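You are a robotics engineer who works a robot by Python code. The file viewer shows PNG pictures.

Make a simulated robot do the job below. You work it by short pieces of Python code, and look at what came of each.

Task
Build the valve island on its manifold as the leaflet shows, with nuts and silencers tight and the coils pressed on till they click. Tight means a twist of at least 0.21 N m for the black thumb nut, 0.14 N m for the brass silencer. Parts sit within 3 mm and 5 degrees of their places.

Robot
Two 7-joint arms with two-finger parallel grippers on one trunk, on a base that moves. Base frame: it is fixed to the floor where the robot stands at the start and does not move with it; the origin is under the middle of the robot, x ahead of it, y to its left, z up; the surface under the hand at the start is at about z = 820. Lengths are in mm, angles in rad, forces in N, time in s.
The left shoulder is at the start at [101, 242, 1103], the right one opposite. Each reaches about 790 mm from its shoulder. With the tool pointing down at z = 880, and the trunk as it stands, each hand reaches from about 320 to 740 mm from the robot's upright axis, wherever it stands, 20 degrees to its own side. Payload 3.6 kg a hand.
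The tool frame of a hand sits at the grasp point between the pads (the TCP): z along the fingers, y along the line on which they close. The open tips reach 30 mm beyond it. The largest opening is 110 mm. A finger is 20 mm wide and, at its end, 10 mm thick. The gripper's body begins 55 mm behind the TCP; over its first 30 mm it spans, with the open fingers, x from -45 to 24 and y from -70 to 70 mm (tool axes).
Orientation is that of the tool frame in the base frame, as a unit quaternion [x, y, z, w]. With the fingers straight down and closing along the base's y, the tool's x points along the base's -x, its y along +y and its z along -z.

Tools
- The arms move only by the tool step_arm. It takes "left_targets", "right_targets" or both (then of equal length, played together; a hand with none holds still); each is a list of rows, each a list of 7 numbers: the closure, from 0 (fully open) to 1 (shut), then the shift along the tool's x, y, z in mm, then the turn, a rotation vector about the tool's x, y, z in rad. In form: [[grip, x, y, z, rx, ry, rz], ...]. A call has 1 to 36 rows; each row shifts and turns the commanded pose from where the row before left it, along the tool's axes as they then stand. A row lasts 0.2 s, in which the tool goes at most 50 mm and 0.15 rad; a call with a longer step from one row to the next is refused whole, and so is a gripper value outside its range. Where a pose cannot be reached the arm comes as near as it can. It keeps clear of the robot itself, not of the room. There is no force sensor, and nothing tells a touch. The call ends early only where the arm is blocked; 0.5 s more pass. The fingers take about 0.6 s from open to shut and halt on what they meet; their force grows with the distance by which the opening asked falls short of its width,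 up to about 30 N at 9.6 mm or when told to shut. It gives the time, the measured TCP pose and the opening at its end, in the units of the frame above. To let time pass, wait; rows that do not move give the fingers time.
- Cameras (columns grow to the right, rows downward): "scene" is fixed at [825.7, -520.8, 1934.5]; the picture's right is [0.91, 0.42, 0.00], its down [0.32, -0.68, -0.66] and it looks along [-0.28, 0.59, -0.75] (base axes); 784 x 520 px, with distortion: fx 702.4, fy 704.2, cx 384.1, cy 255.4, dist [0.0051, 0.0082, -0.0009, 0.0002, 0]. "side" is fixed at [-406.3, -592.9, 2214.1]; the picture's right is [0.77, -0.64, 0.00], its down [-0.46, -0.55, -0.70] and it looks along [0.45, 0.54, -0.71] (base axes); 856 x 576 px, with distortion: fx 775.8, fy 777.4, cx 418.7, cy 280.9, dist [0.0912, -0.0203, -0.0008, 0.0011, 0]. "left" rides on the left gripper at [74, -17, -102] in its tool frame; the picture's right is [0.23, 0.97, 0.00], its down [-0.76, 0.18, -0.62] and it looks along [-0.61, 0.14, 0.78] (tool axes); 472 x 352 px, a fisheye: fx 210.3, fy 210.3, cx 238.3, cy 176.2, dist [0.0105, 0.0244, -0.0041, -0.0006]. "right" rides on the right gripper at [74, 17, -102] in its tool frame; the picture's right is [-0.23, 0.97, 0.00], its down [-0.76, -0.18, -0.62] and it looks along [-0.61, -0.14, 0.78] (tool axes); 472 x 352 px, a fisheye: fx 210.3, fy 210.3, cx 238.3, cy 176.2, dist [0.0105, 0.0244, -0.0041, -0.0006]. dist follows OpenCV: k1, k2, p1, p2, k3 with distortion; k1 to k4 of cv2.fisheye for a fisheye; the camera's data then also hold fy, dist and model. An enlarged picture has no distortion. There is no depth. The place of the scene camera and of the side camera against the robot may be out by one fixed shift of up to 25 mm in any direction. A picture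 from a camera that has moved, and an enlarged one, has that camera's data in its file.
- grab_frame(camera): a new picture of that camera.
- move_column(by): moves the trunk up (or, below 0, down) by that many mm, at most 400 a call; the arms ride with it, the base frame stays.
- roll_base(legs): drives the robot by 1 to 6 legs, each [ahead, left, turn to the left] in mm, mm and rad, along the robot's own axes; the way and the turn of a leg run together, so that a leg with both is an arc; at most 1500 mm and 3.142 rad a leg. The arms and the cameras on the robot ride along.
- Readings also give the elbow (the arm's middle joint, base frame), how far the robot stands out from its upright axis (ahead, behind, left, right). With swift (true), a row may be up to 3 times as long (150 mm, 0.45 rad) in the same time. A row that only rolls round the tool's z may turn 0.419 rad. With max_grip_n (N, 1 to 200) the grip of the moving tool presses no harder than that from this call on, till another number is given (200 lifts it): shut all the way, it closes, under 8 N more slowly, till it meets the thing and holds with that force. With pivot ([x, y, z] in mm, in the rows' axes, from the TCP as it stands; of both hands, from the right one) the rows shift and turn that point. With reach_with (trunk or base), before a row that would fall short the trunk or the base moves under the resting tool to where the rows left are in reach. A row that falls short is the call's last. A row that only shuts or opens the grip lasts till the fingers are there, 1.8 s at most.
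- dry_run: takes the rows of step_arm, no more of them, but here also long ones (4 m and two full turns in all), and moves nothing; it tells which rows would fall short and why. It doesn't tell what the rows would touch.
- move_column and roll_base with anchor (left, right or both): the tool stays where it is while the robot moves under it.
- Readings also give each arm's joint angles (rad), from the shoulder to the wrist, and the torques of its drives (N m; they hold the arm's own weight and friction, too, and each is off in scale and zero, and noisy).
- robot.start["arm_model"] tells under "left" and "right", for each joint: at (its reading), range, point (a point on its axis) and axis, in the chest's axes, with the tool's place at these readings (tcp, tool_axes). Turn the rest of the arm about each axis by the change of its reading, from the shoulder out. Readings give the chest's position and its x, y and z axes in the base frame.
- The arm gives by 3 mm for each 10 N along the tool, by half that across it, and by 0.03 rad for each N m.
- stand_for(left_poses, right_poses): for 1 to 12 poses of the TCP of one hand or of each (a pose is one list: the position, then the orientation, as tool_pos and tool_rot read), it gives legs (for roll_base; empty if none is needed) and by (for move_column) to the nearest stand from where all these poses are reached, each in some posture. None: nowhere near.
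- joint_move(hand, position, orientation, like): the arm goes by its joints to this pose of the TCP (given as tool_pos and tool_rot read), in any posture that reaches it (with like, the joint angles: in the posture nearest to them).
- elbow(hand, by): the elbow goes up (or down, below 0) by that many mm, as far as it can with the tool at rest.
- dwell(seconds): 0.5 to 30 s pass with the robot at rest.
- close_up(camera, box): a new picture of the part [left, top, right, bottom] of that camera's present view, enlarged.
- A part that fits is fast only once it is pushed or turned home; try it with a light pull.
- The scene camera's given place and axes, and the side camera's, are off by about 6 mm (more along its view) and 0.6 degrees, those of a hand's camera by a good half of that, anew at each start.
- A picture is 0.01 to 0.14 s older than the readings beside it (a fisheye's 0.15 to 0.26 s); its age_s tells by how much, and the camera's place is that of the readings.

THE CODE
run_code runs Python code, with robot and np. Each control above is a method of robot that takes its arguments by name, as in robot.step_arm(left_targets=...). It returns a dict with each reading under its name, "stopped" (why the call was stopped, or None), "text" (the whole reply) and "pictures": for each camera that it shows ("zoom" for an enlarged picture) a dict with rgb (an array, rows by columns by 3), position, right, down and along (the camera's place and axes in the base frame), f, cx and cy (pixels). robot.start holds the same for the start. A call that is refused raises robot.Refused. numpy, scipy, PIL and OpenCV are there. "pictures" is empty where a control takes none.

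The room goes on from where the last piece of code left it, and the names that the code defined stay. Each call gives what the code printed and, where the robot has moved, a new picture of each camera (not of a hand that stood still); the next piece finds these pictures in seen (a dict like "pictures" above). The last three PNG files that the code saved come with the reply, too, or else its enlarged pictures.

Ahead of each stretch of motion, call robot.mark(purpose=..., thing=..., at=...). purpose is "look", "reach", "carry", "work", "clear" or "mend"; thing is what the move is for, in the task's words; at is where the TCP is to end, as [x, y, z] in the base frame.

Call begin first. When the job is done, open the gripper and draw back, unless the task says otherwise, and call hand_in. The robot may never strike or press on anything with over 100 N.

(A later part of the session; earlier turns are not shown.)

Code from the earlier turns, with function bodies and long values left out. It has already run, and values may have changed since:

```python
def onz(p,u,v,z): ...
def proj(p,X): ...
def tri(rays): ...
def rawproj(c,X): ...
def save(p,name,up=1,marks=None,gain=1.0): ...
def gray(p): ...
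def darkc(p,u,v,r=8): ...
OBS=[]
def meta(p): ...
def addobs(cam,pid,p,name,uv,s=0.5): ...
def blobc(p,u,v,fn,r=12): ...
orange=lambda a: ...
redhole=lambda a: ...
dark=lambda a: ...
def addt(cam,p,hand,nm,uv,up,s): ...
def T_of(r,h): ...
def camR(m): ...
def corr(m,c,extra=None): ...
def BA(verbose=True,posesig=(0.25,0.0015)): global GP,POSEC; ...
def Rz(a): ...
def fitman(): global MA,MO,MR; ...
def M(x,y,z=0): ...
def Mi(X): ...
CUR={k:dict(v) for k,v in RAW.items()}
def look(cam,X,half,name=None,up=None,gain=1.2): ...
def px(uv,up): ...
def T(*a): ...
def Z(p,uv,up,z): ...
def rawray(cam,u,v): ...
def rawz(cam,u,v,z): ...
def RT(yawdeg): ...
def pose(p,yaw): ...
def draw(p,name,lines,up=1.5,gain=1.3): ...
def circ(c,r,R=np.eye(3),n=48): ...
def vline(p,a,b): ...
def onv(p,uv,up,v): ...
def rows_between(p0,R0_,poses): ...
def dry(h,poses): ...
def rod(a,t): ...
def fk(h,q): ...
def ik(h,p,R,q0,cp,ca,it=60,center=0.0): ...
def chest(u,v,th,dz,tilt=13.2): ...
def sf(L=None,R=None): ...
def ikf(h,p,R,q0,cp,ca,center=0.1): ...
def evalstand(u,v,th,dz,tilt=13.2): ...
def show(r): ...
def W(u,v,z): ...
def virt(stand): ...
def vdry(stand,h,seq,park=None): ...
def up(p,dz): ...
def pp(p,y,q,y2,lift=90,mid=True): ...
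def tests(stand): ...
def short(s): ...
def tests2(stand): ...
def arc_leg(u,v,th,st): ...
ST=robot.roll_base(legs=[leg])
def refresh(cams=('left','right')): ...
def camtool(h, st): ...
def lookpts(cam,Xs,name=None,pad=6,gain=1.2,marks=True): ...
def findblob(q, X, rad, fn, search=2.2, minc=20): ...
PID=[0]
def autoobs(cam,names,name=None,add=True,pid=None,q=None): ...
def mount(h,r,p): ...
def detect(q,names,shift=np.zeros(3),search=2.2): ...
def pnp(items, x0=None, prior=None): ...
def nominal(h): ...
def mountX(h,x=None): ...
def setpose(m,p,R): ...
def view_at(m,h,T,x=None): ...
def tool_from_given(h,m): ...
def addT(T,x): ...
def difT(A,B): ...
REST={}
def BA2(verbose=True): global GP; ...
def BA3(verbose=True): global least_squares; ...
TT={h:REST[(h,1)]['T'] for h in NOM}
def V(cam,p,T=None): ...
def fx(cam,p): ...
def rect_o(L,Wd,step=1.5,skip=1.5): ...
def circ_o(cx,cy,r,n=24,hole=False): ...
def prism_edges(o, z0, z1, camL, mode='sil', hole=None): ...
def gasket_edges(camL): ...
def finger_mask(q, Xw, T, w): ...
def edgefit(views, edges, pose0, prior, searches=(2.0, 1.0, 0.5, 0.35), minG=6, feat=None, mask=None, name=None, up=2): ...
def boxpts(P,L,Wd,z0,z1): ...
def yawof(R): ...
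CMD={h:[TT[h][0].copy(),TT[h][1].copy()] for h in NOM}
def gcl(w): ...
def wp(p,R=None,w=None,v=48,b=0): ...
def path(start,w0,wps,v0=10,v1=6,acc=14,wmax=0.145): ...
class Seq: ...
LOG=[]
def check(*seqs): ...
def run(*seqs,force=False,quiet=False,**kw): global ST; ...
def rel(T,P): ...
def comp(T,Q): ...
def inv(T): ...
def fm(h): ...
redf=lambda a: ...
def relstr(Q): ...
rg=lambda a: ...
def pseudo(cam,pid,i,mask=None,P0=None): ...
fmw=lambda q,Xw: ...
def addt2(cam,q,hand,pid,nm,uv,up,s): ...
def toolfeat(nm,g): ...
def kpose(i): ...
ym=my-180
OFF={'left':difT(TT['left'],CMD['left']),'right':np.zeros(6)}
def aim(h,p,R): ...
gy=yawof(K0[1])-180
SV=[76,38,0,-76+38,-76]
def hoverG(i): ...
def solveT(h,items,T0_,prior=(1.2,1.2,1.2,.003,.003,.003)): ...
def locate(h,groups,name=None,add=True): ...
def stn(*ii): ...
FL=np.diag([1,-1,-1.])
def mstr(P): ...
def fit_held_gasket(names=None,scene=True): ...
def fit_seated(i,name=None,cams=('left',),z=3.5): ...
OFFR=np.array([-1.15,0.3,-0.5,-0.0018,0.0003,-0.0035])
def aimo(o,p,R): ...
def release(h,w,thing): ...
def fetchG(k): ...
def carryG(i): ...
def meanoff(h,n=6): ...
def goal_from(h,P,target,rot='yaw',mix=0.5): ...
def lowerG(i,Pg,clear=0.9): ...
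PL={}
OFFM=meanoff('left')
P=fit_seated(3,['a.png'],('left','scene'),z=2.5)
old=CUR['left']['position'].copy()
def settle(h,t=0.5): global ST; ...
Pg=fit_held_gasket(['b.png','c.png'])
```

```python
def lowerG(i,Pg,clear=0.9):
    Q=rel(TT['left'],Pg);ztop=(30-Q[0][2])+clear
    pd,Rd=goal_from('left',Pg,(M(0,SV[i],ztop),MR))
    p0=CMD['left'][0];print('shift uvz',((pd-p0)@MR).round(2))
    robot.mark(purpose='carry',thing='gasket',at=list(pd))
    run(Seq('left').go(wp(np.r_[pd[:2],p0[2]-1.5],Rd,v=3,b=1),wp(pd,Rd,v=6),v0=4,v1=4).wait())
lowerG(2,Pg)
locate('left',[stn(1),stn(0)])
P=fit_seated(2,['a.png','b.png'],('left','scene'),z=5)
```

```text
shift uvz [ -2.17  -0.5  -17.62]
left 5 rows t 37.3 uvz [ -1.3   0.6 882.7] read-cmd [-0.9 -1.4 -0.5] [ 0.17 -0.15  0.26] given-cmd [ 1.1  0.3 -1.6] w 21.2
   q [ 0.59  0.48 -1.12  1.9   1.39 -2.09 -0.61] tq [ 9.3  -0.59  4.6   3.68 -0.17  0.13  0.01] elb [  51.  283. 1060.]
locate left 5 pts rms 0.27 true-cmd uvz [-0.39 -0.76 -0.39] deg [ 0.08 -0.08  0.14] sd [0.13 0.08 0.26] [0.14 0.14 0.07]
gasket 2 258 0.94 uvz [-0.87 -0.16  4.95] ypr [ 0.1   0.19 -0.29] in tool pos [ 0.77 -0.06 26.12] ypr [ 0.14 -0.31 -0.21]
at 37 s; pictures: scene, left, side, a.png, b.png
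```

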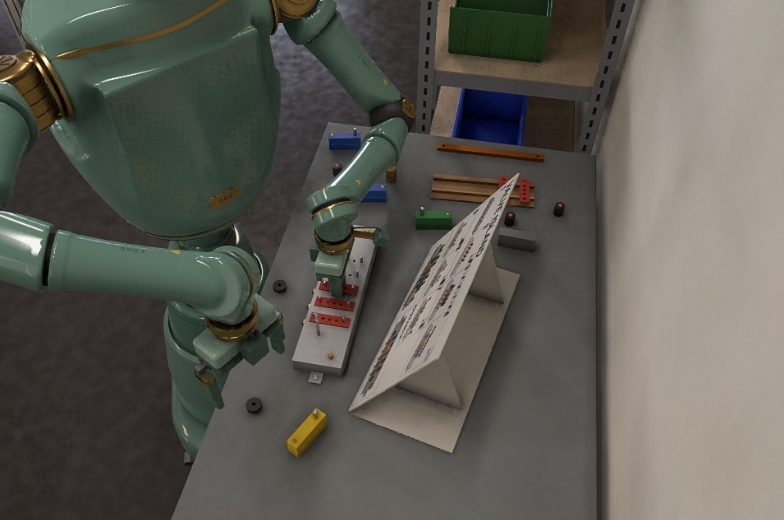

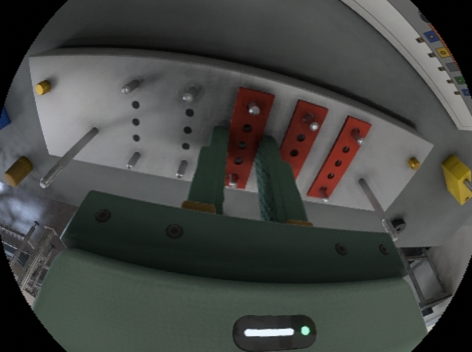

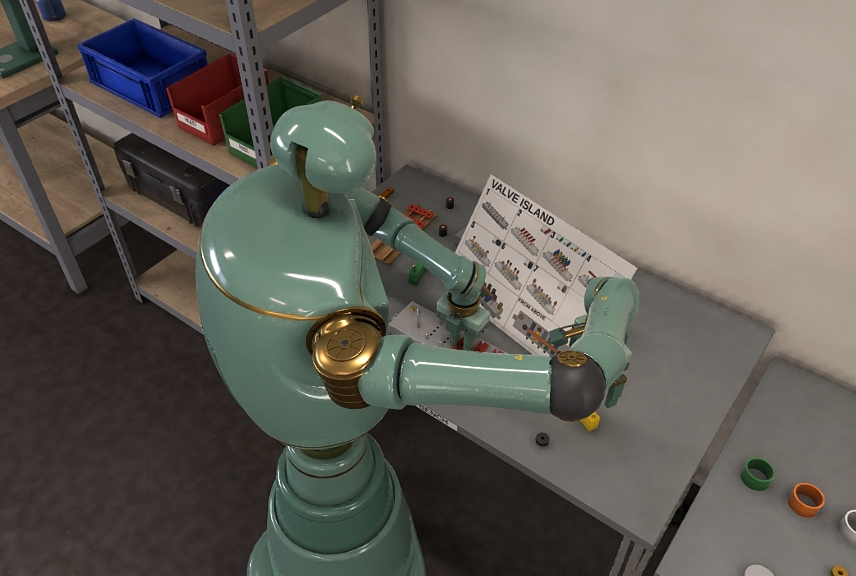

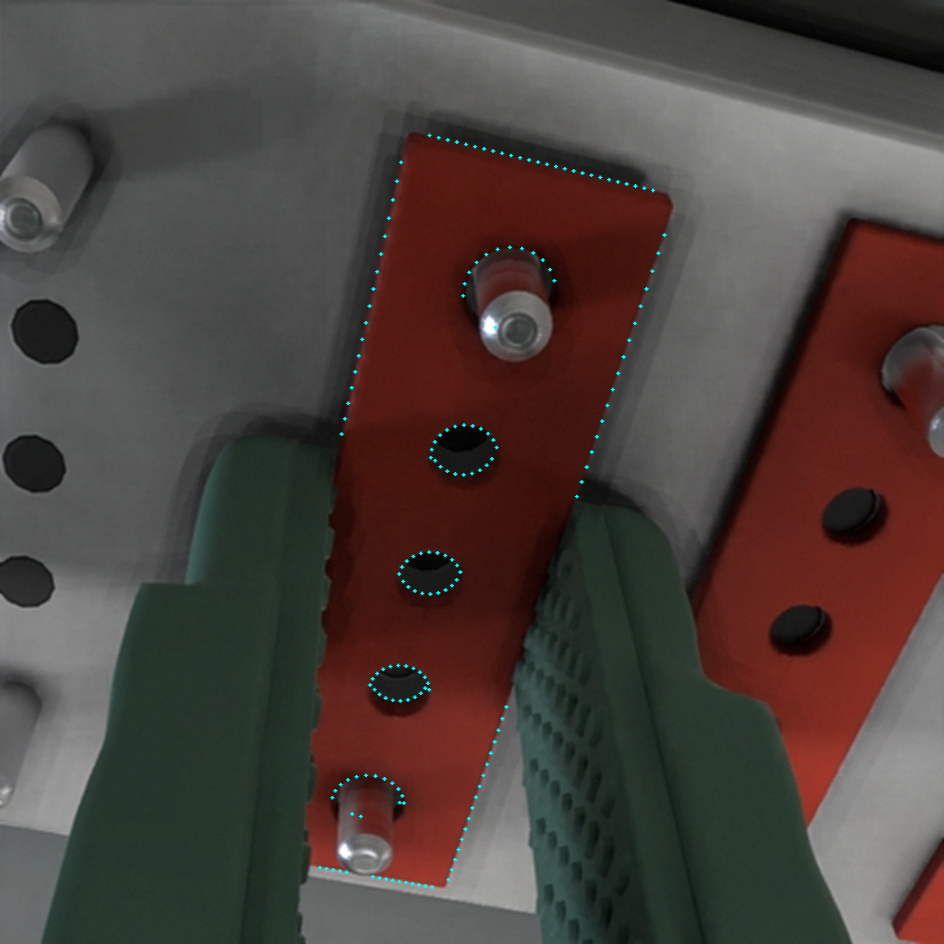

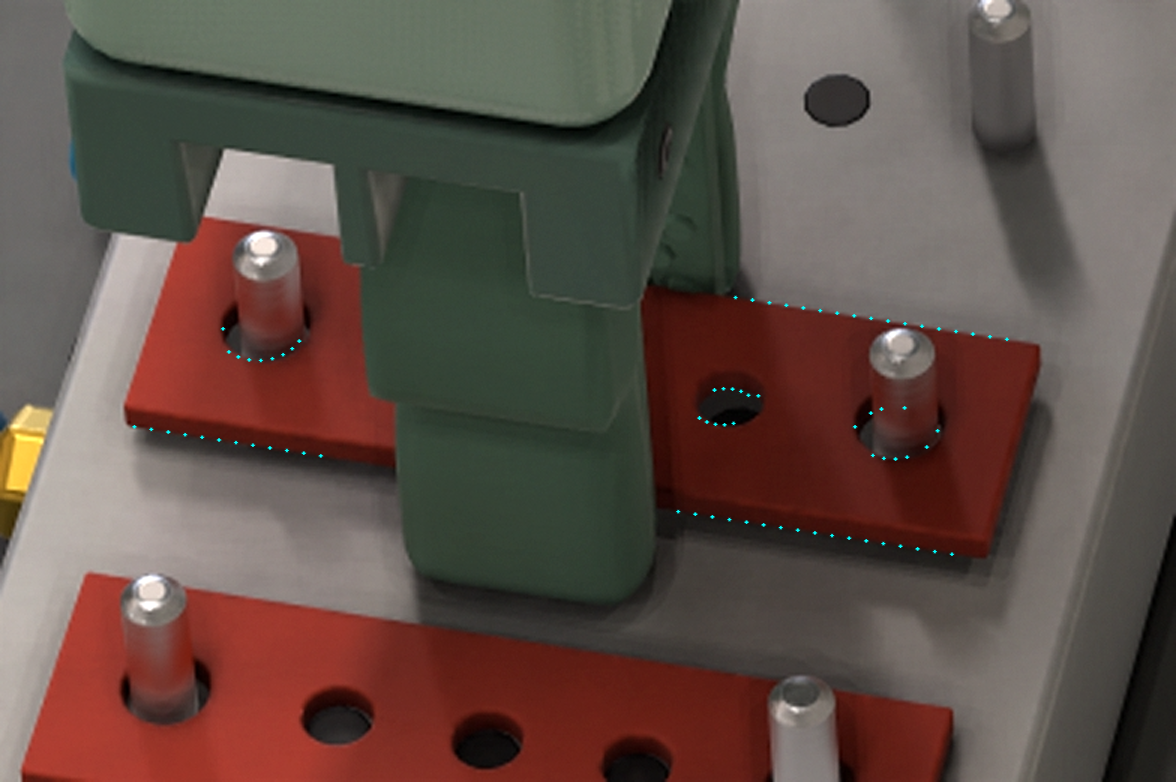

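```python
from scipy.spatial import ConvexHull
class Cvx:
    def __init__(s,V,zmin=None):
        s.V=np.asarray(V,float);E=ConvexHull(s.V).equations;s.E=np.unique(E.round(5),axis=0);s.c=s.V.mean(0);s.r=np.linalg.norm(s.V-s.c,axis=1).max();s.zmin=zmin
    def at(s,P): return Cvx(s.V@P[1].T+P[0],None if s.zmin is None else s.zmin+P[0][2])
    def sil(s,cam,step=1.0):
        d=s.c-cam;d/=np.linalg.norm(d);a=np.cross(d,[.3,.5,.8]);a/=np.linalg.norm(a);b=np.cross(d,a);X=s.V-cam
        h=ConvexHull(np.c_[X@a,X@b]/np.maximum(X@d,1)[:,None]).vertices;A=s.V[h];B=np.roll(A,-1,0);L=np.linalg.norm(B-A,axis=1);S=np.r_[0,np.cumsum(L)]
        t=np.arange(step/2,S[-1],step);k=np.searchsorted(S,t)-1;f=(t-S[k])/L[k];P=A[k]+(B-A)[k]*f[:,None];Tn=((B-A)/L[:,None])[k]
        keep=(L[k]<4)|((f*L[k]>1)&((1-f)*L[k]>1))
        if s.zmin is not None: keep&=P[:,2]>s.zmin
        return P[keep],Tn[keep]
    def hides(s,cam,X,grow=0.0):
        D=X-cam;den=D@s.E[:,:3].T;num=-(s.E[:,:3]@cam+s.E[:,3]-grow)[None]
        with np.errstate(divide='ignore',invalid='ignore'): t=num/den
        tin=np.where(den<0,t,-1e9).max(1);tout=np.where(den>0,t,1e9).min(1)
        return (tin<tout)&(tin<1)&(tout>0)
def rev(prof,c=(0,0),n=32,zmin=None):
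    t=np.arange(n)*2*np.pi/n;return Cvx(np.concatenate([np.c_[c[0]+r*np.cos(t),c[1]+r*np.sin(t),np.full(n,z)] for r,z in prof]),zmin)
def box(L,Wd,z0,z1,c=(0,0),zmin=None): return Cvx([[c[0]+x,c[1]+y,z] for x in(-L/2,L/2) for y in(-Wd/2,Wd/2) for z in(z0,z1)],zmin)
def multi(parts,occl=(),step=1.0,extra=None):
    def f(cam):
        Ps=[];Ts=[]
        items=[(p,)+p.sil(cam,step) for p in parts]+([(None,)+e for e in extra(cam)] if extra else [])
        for p,X,Tn in items:
            k=np.ones(len(X),bool)
            for o in list(parts)+list(occl):
                if o is not p and len(X): k&=~o.hides(cam,X,-0.05 if any(o is z for z in parts) else 0.4)
            Ps.append(X[k]);Ts.append(Tn[k])
        return np.concatenate(Ps),np.concatenate(Ts)
    return f
PINS=[rev([(2.8,0),(2.8,13.6),(1.3,15.5)],(x,v),zmin=4) for v in SV for x in(-28,28)]
STUDS=[rev([(3,0),(3,62.3),(2.1,63.8)],(-12,v),zmin=4) for v in(112.3,-112.3)]
NIPS=[rev([(4.85,0),(4.85,6),(3.9,8.4)],(22,v),zmin=2) for v in(156.6,-156.6)]
def man_extra(cam):
    v=np.arange(-170,171,2.);u=np.arange(-42,43,1.5);out=[]
    for s in(-1,1):
        if s*cam[0]<45: out.append((np.c_[np.full(len(v),s*MW[0]),v,np.full(len(v),-.3)],np.tile([0,1.,0],(len(v),1))))
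        if s*cam[1]<175: out.append((np.c_[u,np.full(len(u),s*MW[1]),np.full(len(u),-.3)],np.tile([1.,0,0],(len(u),1))))
    return out
MW=[44.8,174.8]
OCC={}   # occluders in manifold frame
def man_fit(h,names=None,prior=(1.5,1.5,1.5,.003,.003,.003),held=None,searches=(2.,1.2,.7,.5,.4)):
    c=Mi(TT[h][0]);vs_=[]
    for v0,v1 in((c[1]-45,c[1]+45),(c[1]+45,min(c[1]+130,176)),(max(c[1]-130,-176),c[1]-45)):
        if v1-v0>25: vs_.append(lookpts(h,[M(u,v,z) for u in(-46,35) for v in(v0,v1) for z in(0,16)],pad=3))
    occ=list(OCC.values())+([] if held is None else held)
    P,inf=edgefit(vs_,multi(PINS+STUDS+NIPS,occ,extra=man_extra),(MO,MR),prior,searches=searches,minG=3,mask=fm(h),name=names)
    return P,inf
Pm,inf=man_fit('left',['a.png','b.png','c.png'],held=[box(76,22,-2.5,0).at(rel((MO,MR),P))]);print(inf)
```

```text
{'sd': array([0.012, 0.011, 0.025, 0.   , 0.   , 0.   ]), 'n': 708, 'inl': 0.9, 'dx': array([-0.11 ,  0.14 ,  0.367,  0.002, -0.003,  0.001])}
at 37 s; pictures: a.png, b.png, c.png
```

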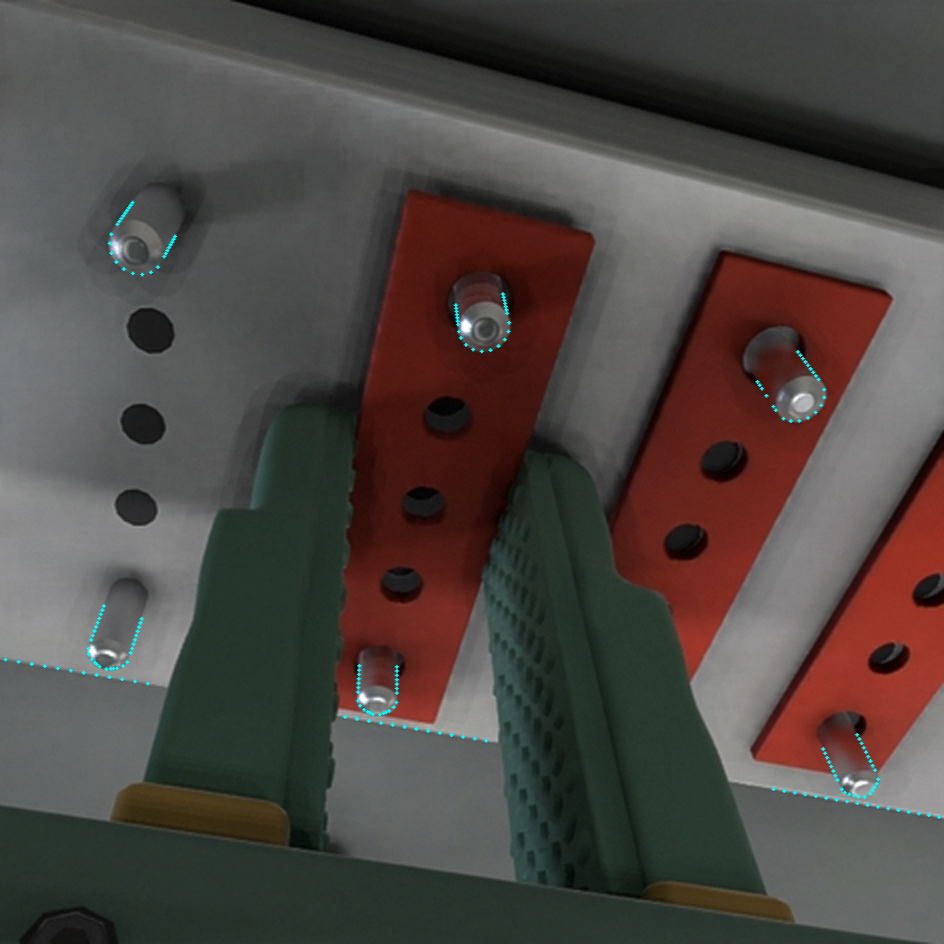

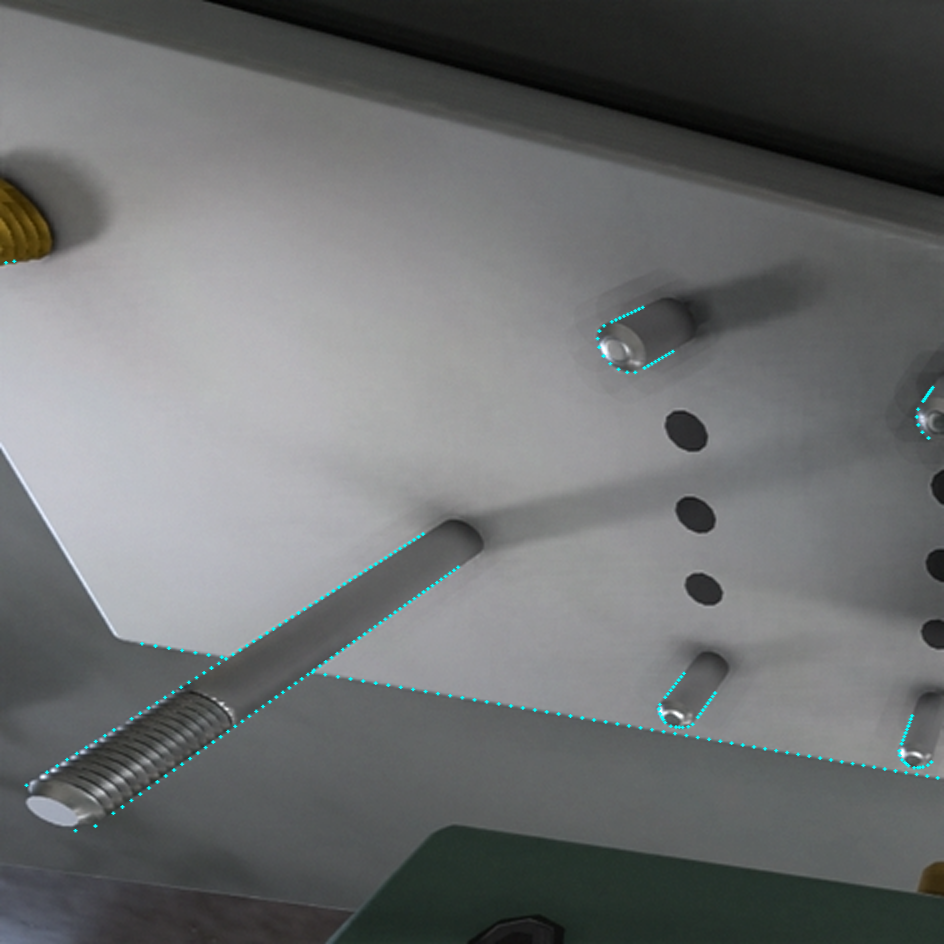

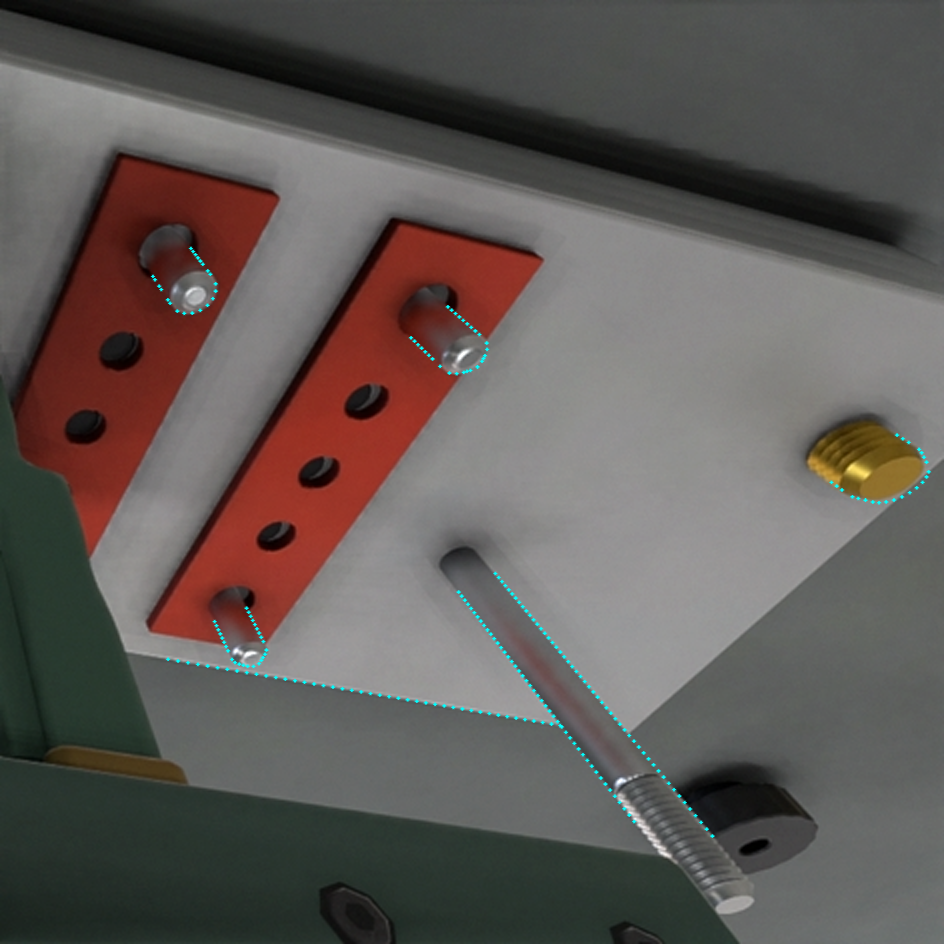

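```python
def relocate(h,names=None,held=None,**k):
    Pm,inf=man_fit(h,names,held=held,**k);TT[h]=comp((MO,MR),rel(Pm,TT[h]))
    o=difT(TT[h],CMD[h]);l=[l for l in LOG if l['h']==h][-1];l['true']=TT[h];OFF[h]=o
    print('relocate',h,inf['n'],inf['inl'],'true-cmd uvz',(o[:3]@MR).round(2),'deg',np.degrees(o[3:]@MR).round(2))
PL['g2']=P
locate('right',[stn(4)],add=False) if False else None
for nm,obj,cams in(('stud0',STUDS[0],('left','side')),('stud1',STUDS[1],('left','scene')),('nip0',NIPS[0],('left','side')),('nip1',NIPS[1],('left','scene'))):
    vs_=[lookpts(c,obj.V@MR.T+MO,pad=4) for c in cams]
    Pq,inf=edgefit(vs_,multi([obj],step=.5),(MO,MR),[1,1,1,1e-5,1e-5,1e-5],searches=(1,.7,.5,.4),minG=3,mask=fm('left'),name=['a.png','b.png'] if nm=='nip0' else (['x.png','c.png'] if nm=='stud1' else None));print(nm,inf)
```

```text
stud0 {'sd': array([0.008, 0.008, 0.02 , 0.   , 0.   , 0.   ]), 'n': 487, 'inl': 0.9, 'dx': array([-0.017, -0.34 , -0.063,  0.   , -0.   , -0.   ])}
stud1 {'sd': array([0.005, 0.01 , 0.051, 0.   , 0.   , 0.   ]), 'n': 450, 'inl': 0.94, 'dx': array([ 0.14 ,  0.552, -0.392,  0.   ,  0.   ,  0.   ])}
nip0 {'sd': array([0.016, 0.023, 0.026, 0.   , 0.   , 0.   ]), 'n': 98, 'inl': 0.96, 'dx': array([-0.097, -0.692,  0.7  ,  0.   , -0.   ,  0.   ])}
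nip1 {'sd': array([0.014, 0.021, 0.02 , 0.   , 0.   , 0.   ]), 'n': 98, 'inl': 0.94, 'dx': array([ 0.095,  0.916, -0.011,  0.   ,  0.   , -0.   ])}
at 37 s; pictures: c.png, a.png, b.png
```

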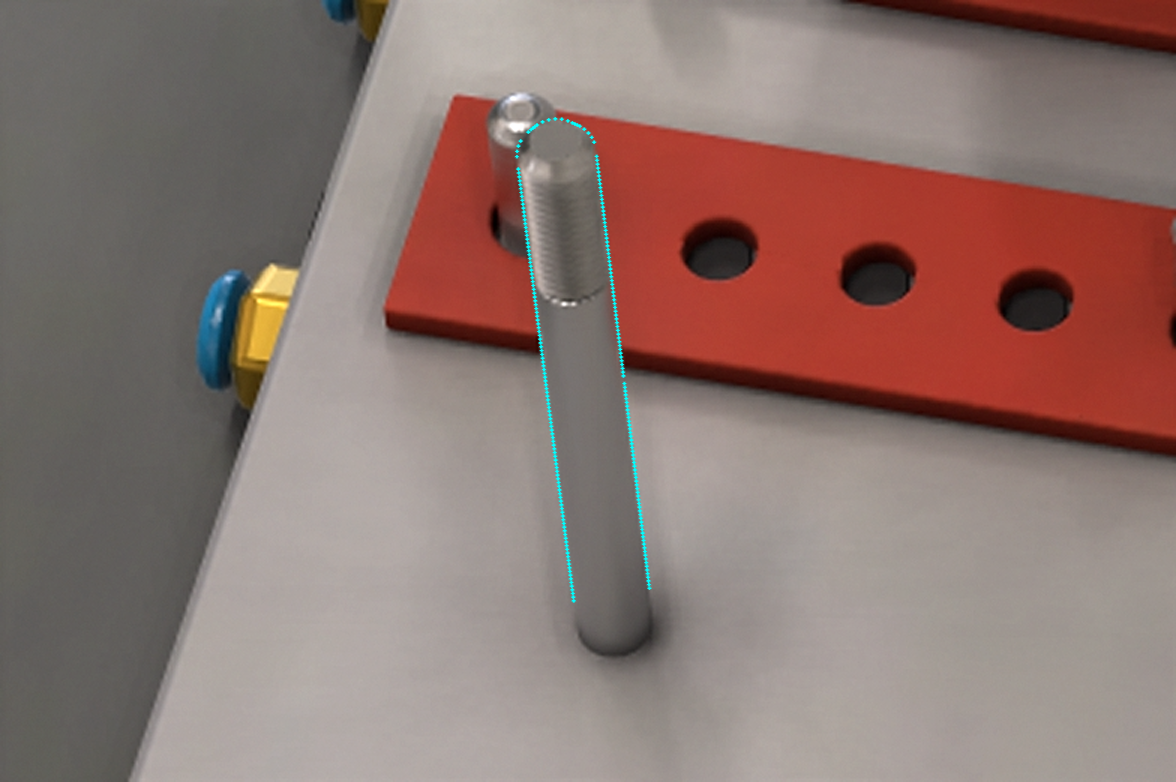

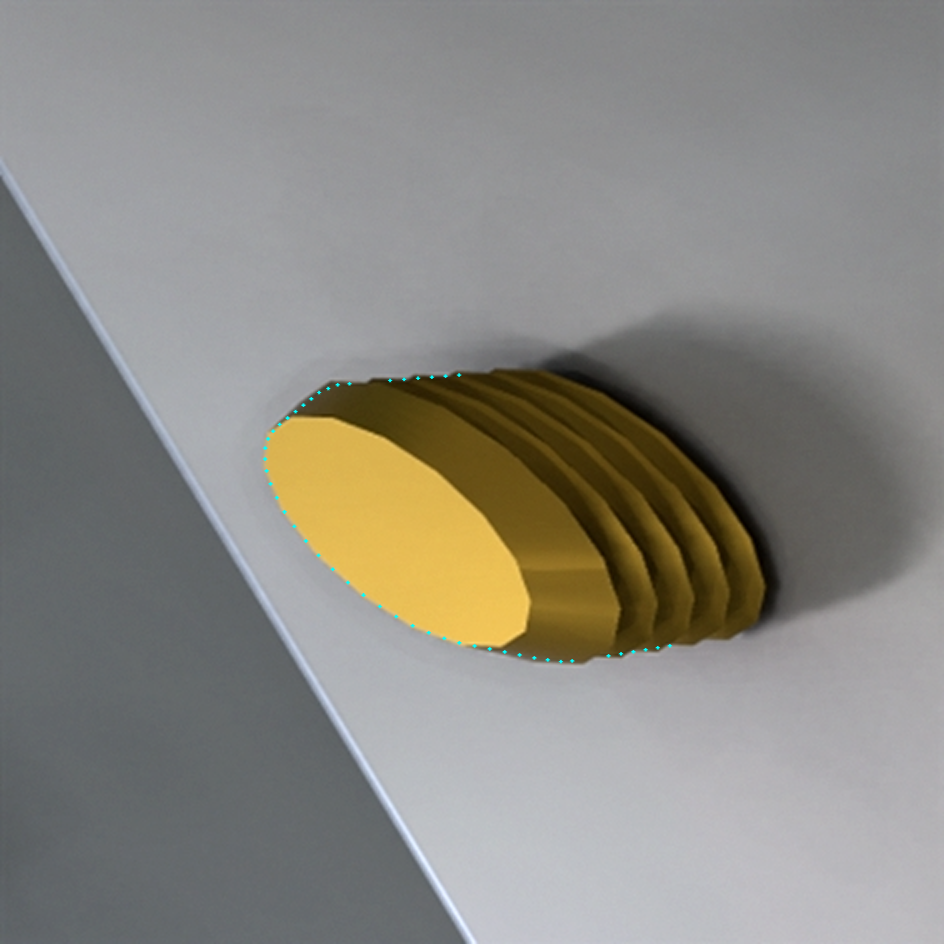

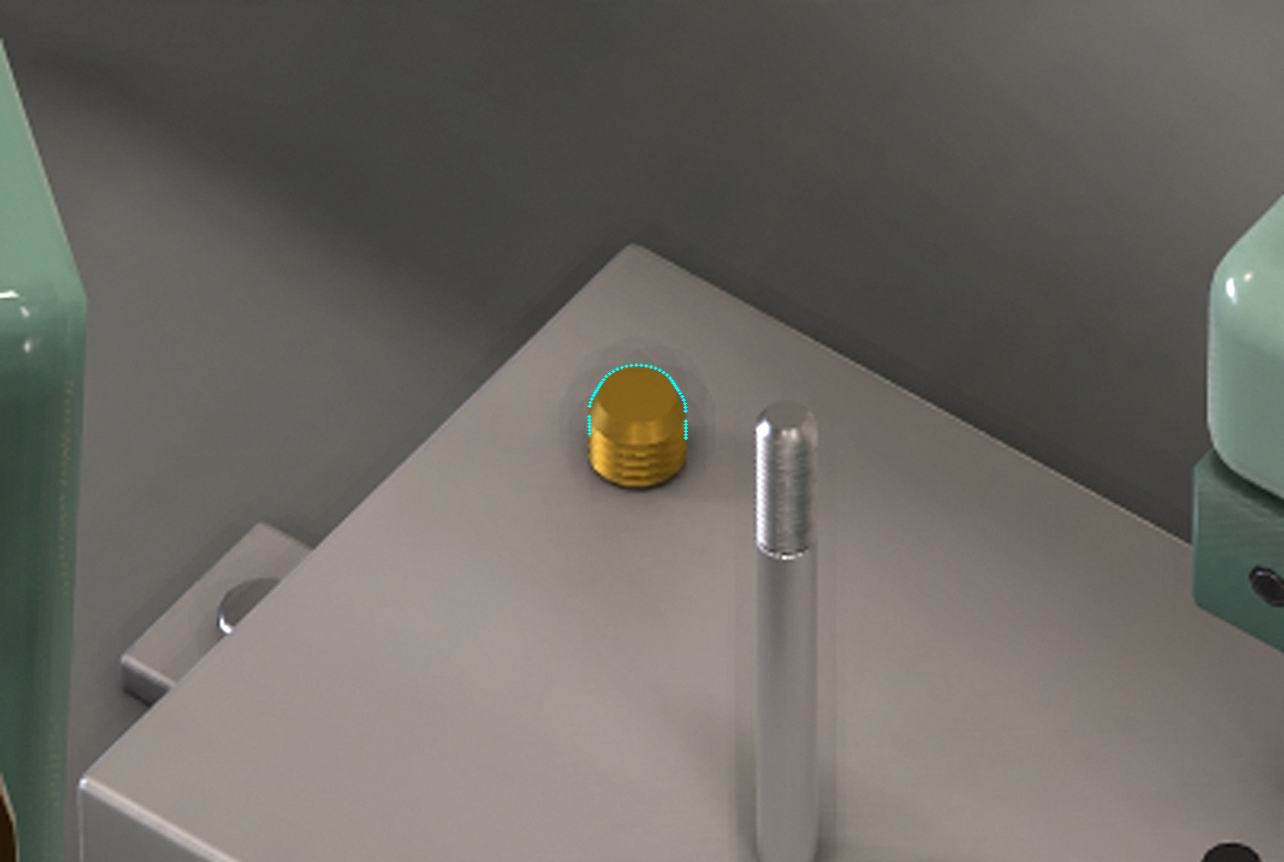

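```python
STUDS=[rev([(3,0),(3,62.1),(2.1,63.6)],(-12,v),zmin=4) for v in(112,-112)]
NIPS=[rev([(4.85,0),(4.85,6),(3.9,8.75)],(22,v),zmin=2) for v in(156,-156)]
MW=[44.8,173.9]
def carryG(i):
    p0=CMD['left'][0];u,v=Mi(p0)[:2];ph,Rh=aimo(OFFM,hoverG(i),ym)
    wps=[wp(up(p0,35),v=22,b=20)]
    if u>230: wps+=[wp(W(u-120,300,950),gy-25,b=60)]
    wps+=[wp(W(50,150,966),ym+12,b=40),wp(np.r_[ph[:2],952],Rh,b=22)]
    wps+=[wp(ph,Rh,v=18)]
    robot.mark(purpose='carry',thing='gasket',at=list(map(float,M(0,SV[i],30.5))))
    run(Seq('left').go(*wps,v1=3).wait(2))
OFFM=meanoff('left')+np.r_[MR@[.7,0,0],0,0,0]
release('left',28,'gasket')
fetchG(3)
assert 18<ST['left_grip_width']<23
carryG(1)
hg=lambda:[box(78,24,-3,.5).at(rel((MO,MR),comp(TT['left'],(np.array([0.5,0,25.8]),FL))))]
relocate('left',['a.png'],held=hg())
Pg=fit_held_gasket(['b.png','c.png'])
PL['g2']=fit_seated(2,None,('left','scene'),z=2.5)
```

```text
left 20 rows t 42.5 uvz [293.2 363.6 862. ] read-cmd [-0.1 -0.1 -1. ] [-0.22  0.25 -0.03] given-cmd [ 1.3  0.3 -0.9] w 20.9
   q [ 0.32  1.25 -0.72  1.3   1.71 -1.26 -0.55] tq [ 6.95 14.25  6.63  0.81 -0.06  0.01 -0.02] elb [  71.  481. 1195.]
left 21 rows t 46.8 uvz [ -0.5  38.8 900.7] read-cmd [ 1.3 -0.6  0.1] [-0.11 -0.05  0.37] given-cmd [ 1.9  0.5 -1. ] w 21.2
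   q [ 0.55  0.6  -1.08  2.06  1.45 -2.14 -0.56] tq [ 8.14  2.03  4.93  4.61 -0.04  0.01  0.05] elb [  56.  323. 1069.]
relocate left 728 0.86 true-cmd uvz [ 0.94  0.05 -1.34] deg [-0.04 -0.05  0.27]
hand 197 0.95 in tool pos [ 0.11  0.02 25.59] ypr [ 0.07 -0.28  0.69] | uvz [ 0.58 38.79 22.47] ypr [0.18 0.27 0.67]
both 349 0.75 in tool pos [ 0.67 -0.1  24.87] ypr [ 0.09 -0.03 -0.27] | uvz [ 1.13 38.92 23.19] ypr [ 0.16  0.01 -0.3 ]
gasket 2 344 0.88 uvz [-0.48  0.07  2.25] ypr [-0.01 -0.34 -0.39] in tool pos [-1.12 38.73 45.82] ypr [ 0.26  0.33 -0.36]
at 47 s; pictures: scene, left, side, a.png, b.png, c.png
```

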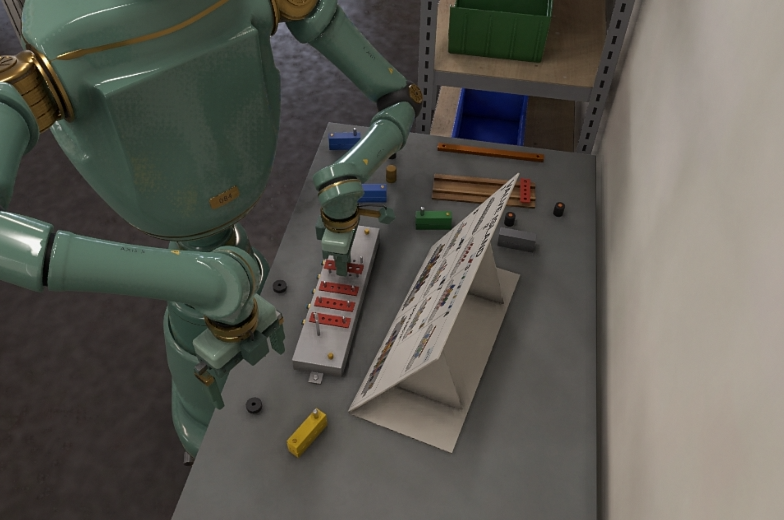

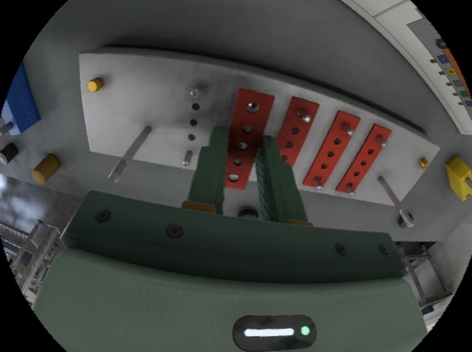

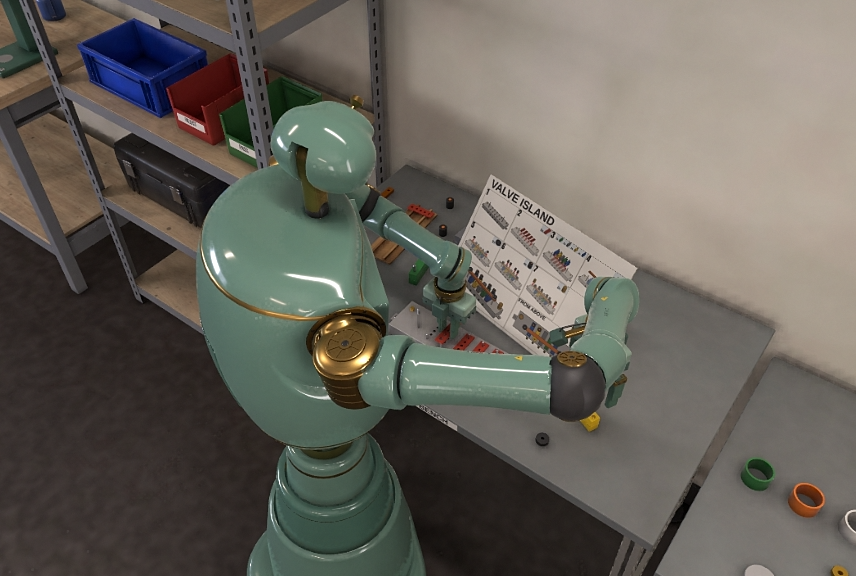

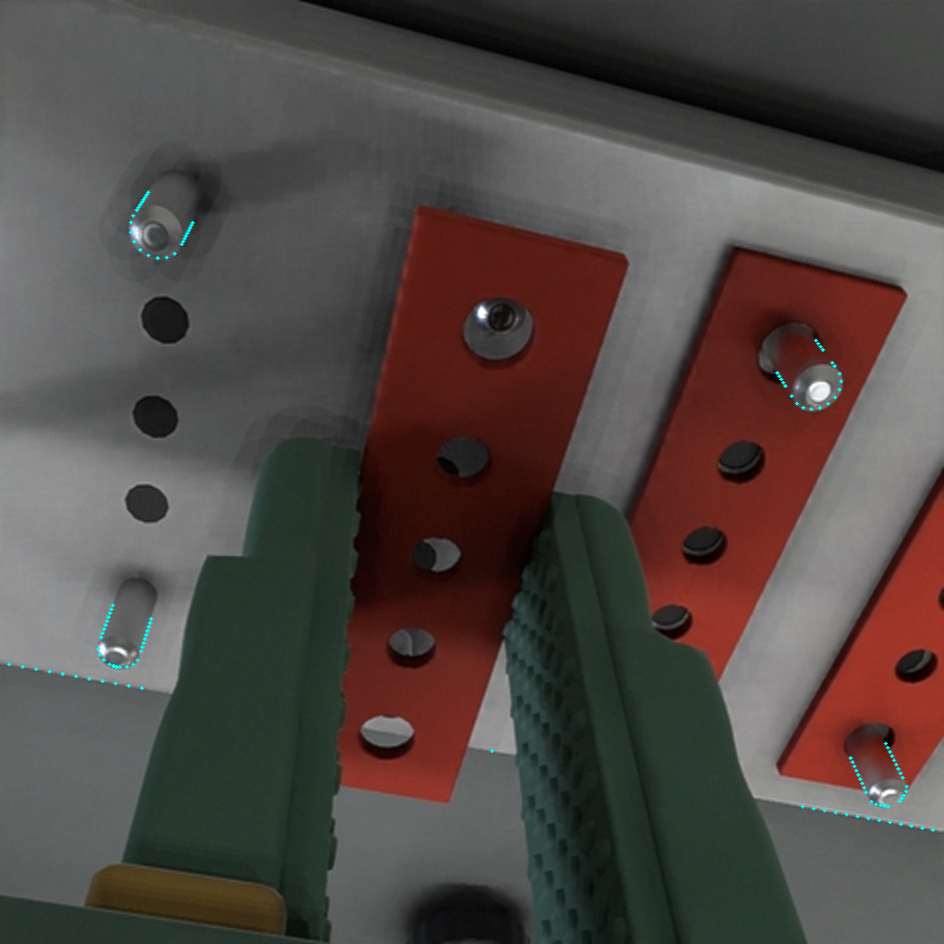

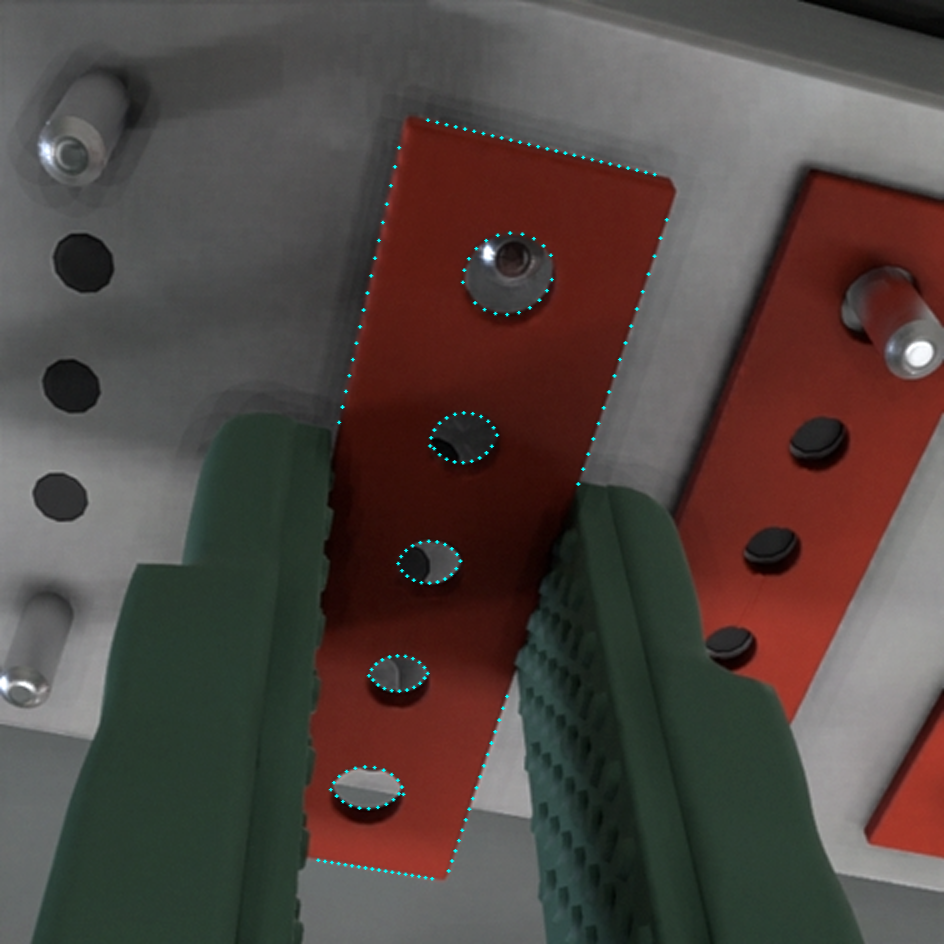

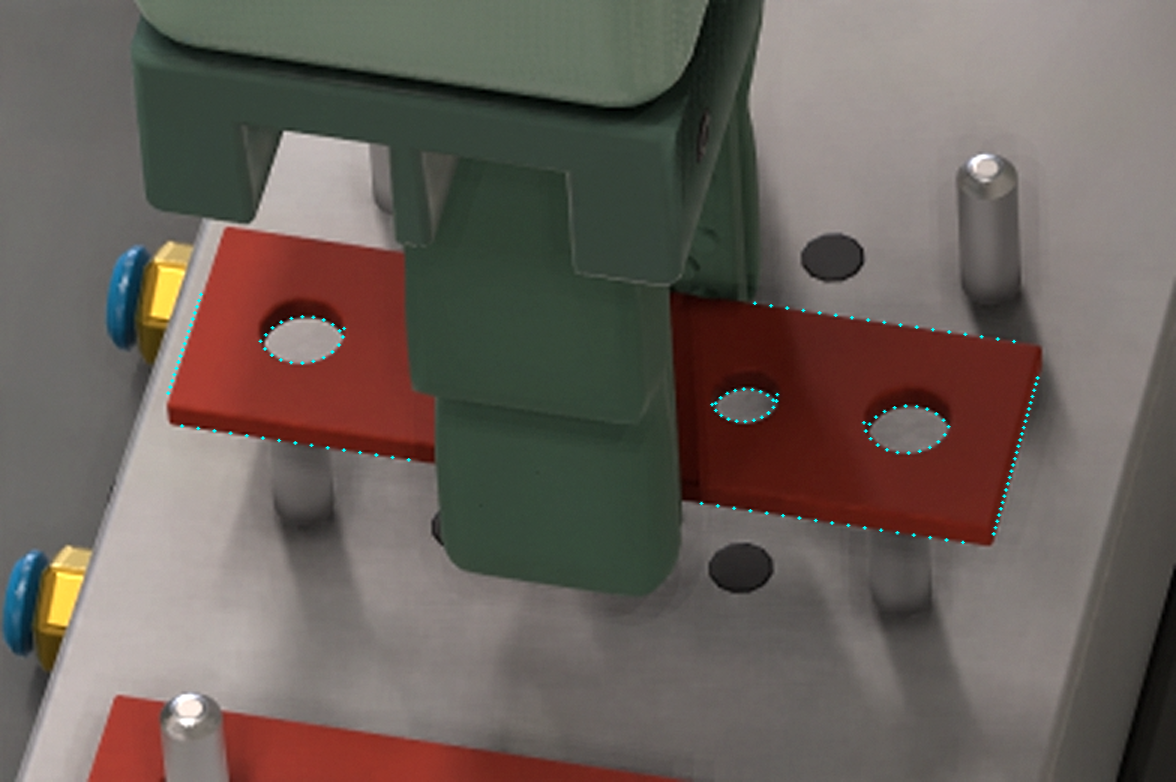

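```python
lowerG(1,Pg)
relocate('left',held=hg())
P=fit_seated(1,['a.png','b.png'],('left','scene'),z=5.5)
```

```text
shift uvz [ -0.69  -0.54 -17.62]
left 5 rows t 48.1 uvz [ -1.2  38.2 883.1] read-cmd [ 0.5 -1.1  0.4] [-0.01  0.09 -0.12] given-cmd [ 0.4  0.7 -1. ] w 21.2
   q [ 0.52  0.58 -1.09  2.02  1.38 -2.08 -0.63] tq [ 7.72  2.06  4.95  4.69 -0.05  0.07  0.04] elb [  50.  323. 1060.]
relocate left 761 0.84 true-cmd uvz [ 0.36 -1.   -0.78] deg [-0.01 -0.01 -0.12]
gasket 1 335 0.94 uvz [-0.37 37.4   6.2 ] ypr [-0.29 -0.15 -0.59] in tool pos [ 0.44 -0.18 24.79] ypr [ 0.08  0.16 -0.58]
at 48 s; pictures: scene, left, side, a.png, b.png
```

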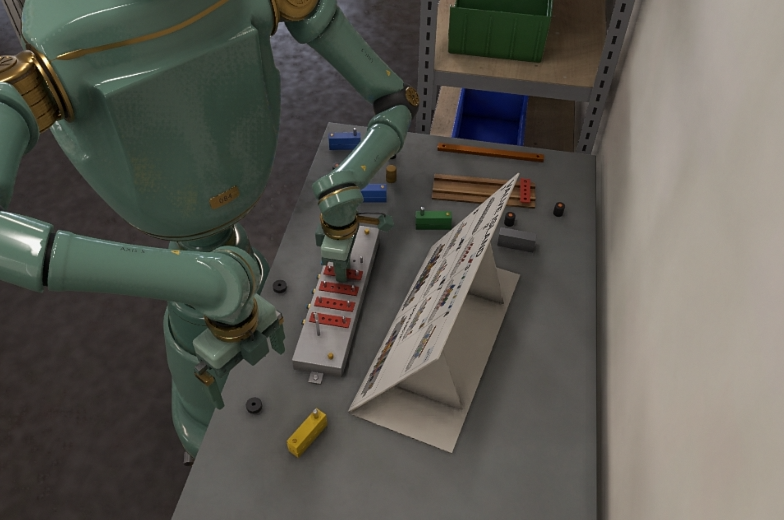

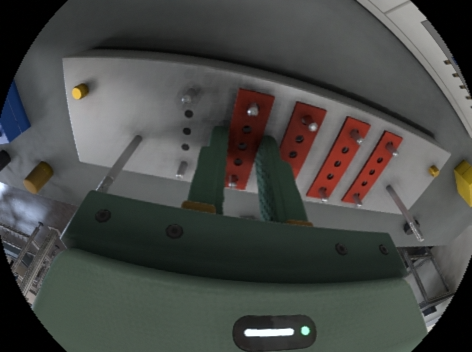

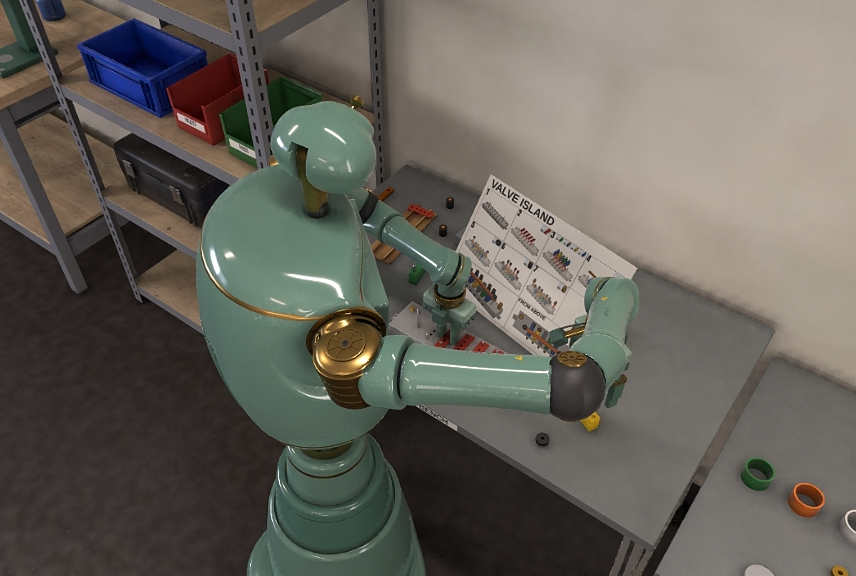

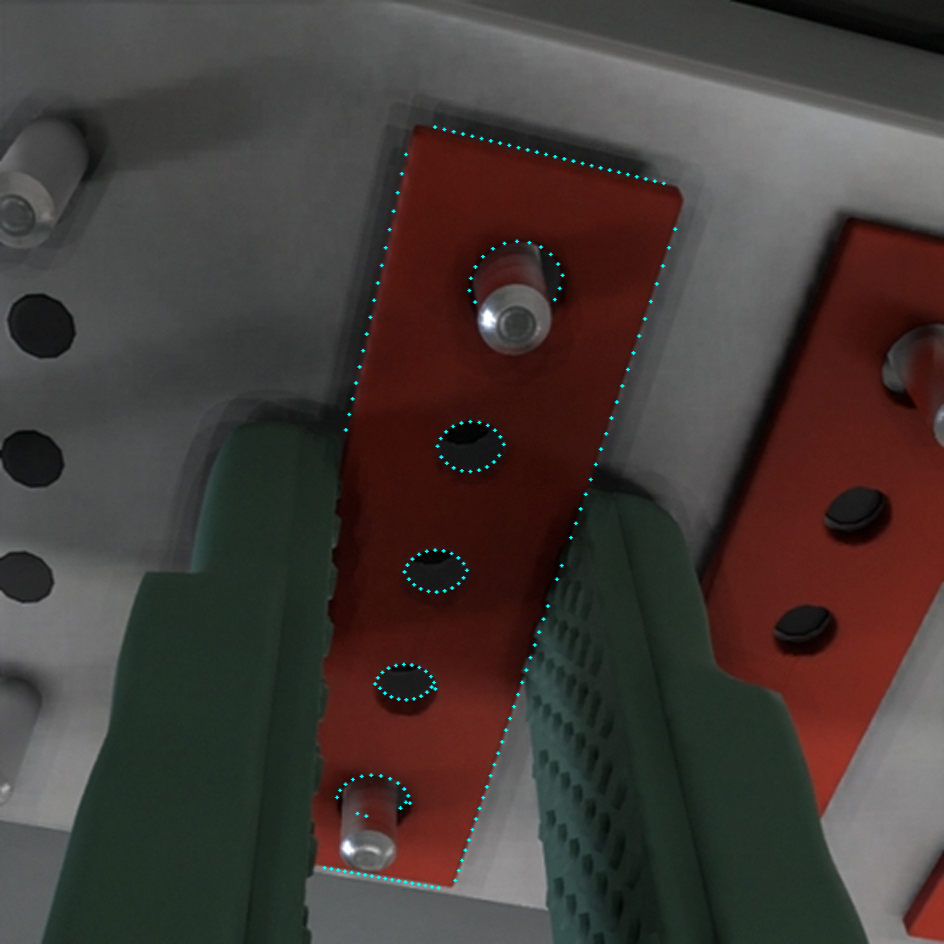

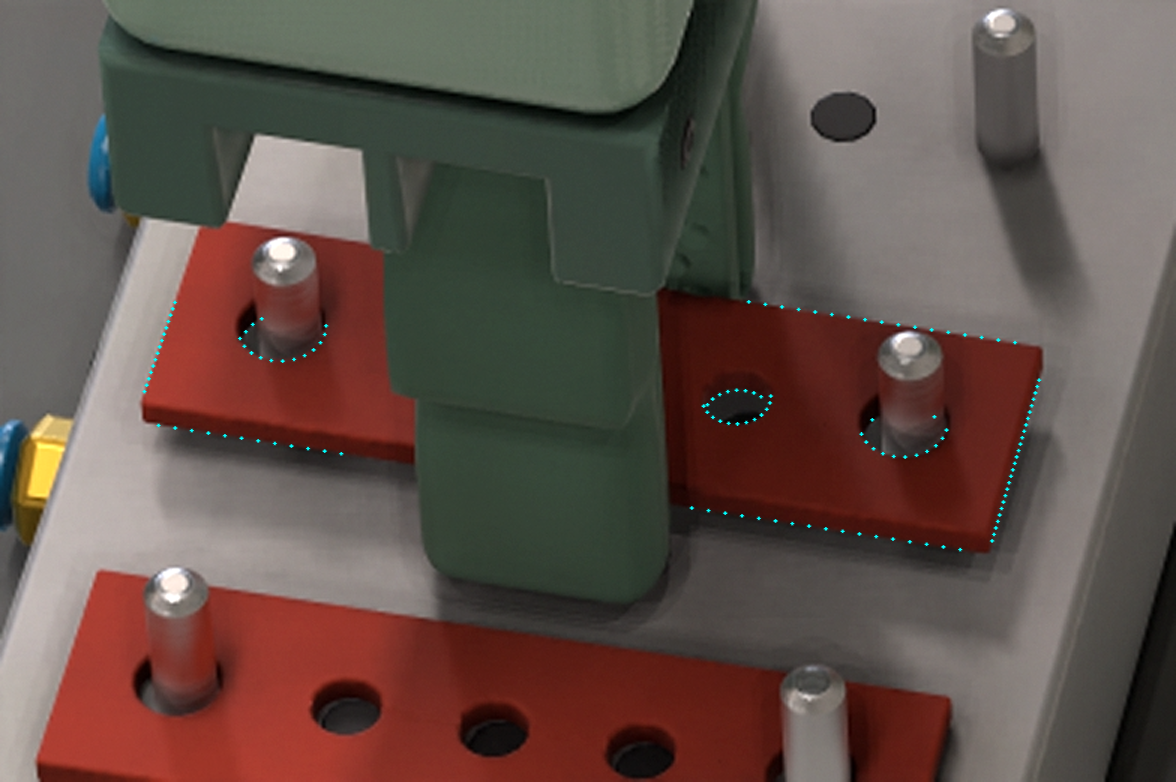

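```python
OFFM=meanoff('left',4)+np.r_[MR@[.7,0.4,0],0,0,0];OFFR[2]=-1.1
release('left',28,'gasket')
fetchG(4)
assert 18<ST['left_grip_width']<23
qG=lookpts('left',boxpts((np.array([658,512,820.]),Rz(.2)),90,40,0,36),'a.png',pad=6,gain=1.6)
Tg4=TT['left']
carryG(0)
relocate('left',held=hg())
Pg=fit_held_gasket(['b.png','c.png'])
PL['g1']=fit_seated(1,None,('left','scene'),z=2.5)
```

```text
left 20 rows t 53.1 uvz [339.1 366.5 862.2] read-cmd [-1.3 -1.3 -0.4] [-0.21 -0.33 -0.03] given-cmd [-0.4 -0.3 -1.4] w 20.8
   q [ 0.45  1.09 -0.62  1.03  1.67 -1.41 -0.69] tq [ 7.93 14.43  6.01  1.34 -0.01 -0.01 -0.06] elb [  85.  447. 1165.]
left 20 rows t 57.2 uvz [ -1.2  76.1 901.5] read-cmd [ 0.9 -1.2 -0.3] [-0.15  0.03  0.22] given-cmd [ 1.9 -0.3 -1.3] w 20.8
   q [ 0.44  0.69 -1.02  2.17  1.42 -2.12 -0.6 ] tq [ 6.66  3.5   4.79  4.8  -0.01 -0.01  0.05] elb [  51.  361. 1070.]
relocate left 687 0.9 true-cmd uvz [ 0.2  -0.55 -1.5 ] deg [-0.18  0.16  0.2 ]
hand 197 0.94 in tool pos [ 0.33  0.01 25.29] ypr [ 0.07 -0.2   0.62] | uvz [-0.78 75.44 23.43] ypr [0.03 0.43 0.48]
both 356 0.93 in tool pos [ 0.45 -0.12 24.87] ypr [ 0.05  0.16 -0.58] | uvz [-0.65 75.58 23.84] ypr [ 0.05  0.06 -0.72]
gasket 1 335 0.86 uvz [-0.28 37.49  2.32] ypr [-0.17 -0.1  -0.53] in tool pos [ 0.84 37.9  46.49] ypr [ 0.27  0.32 -0.39]
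at 57 s; pictures: scene, left, side, a.png, b.png, c.png
```

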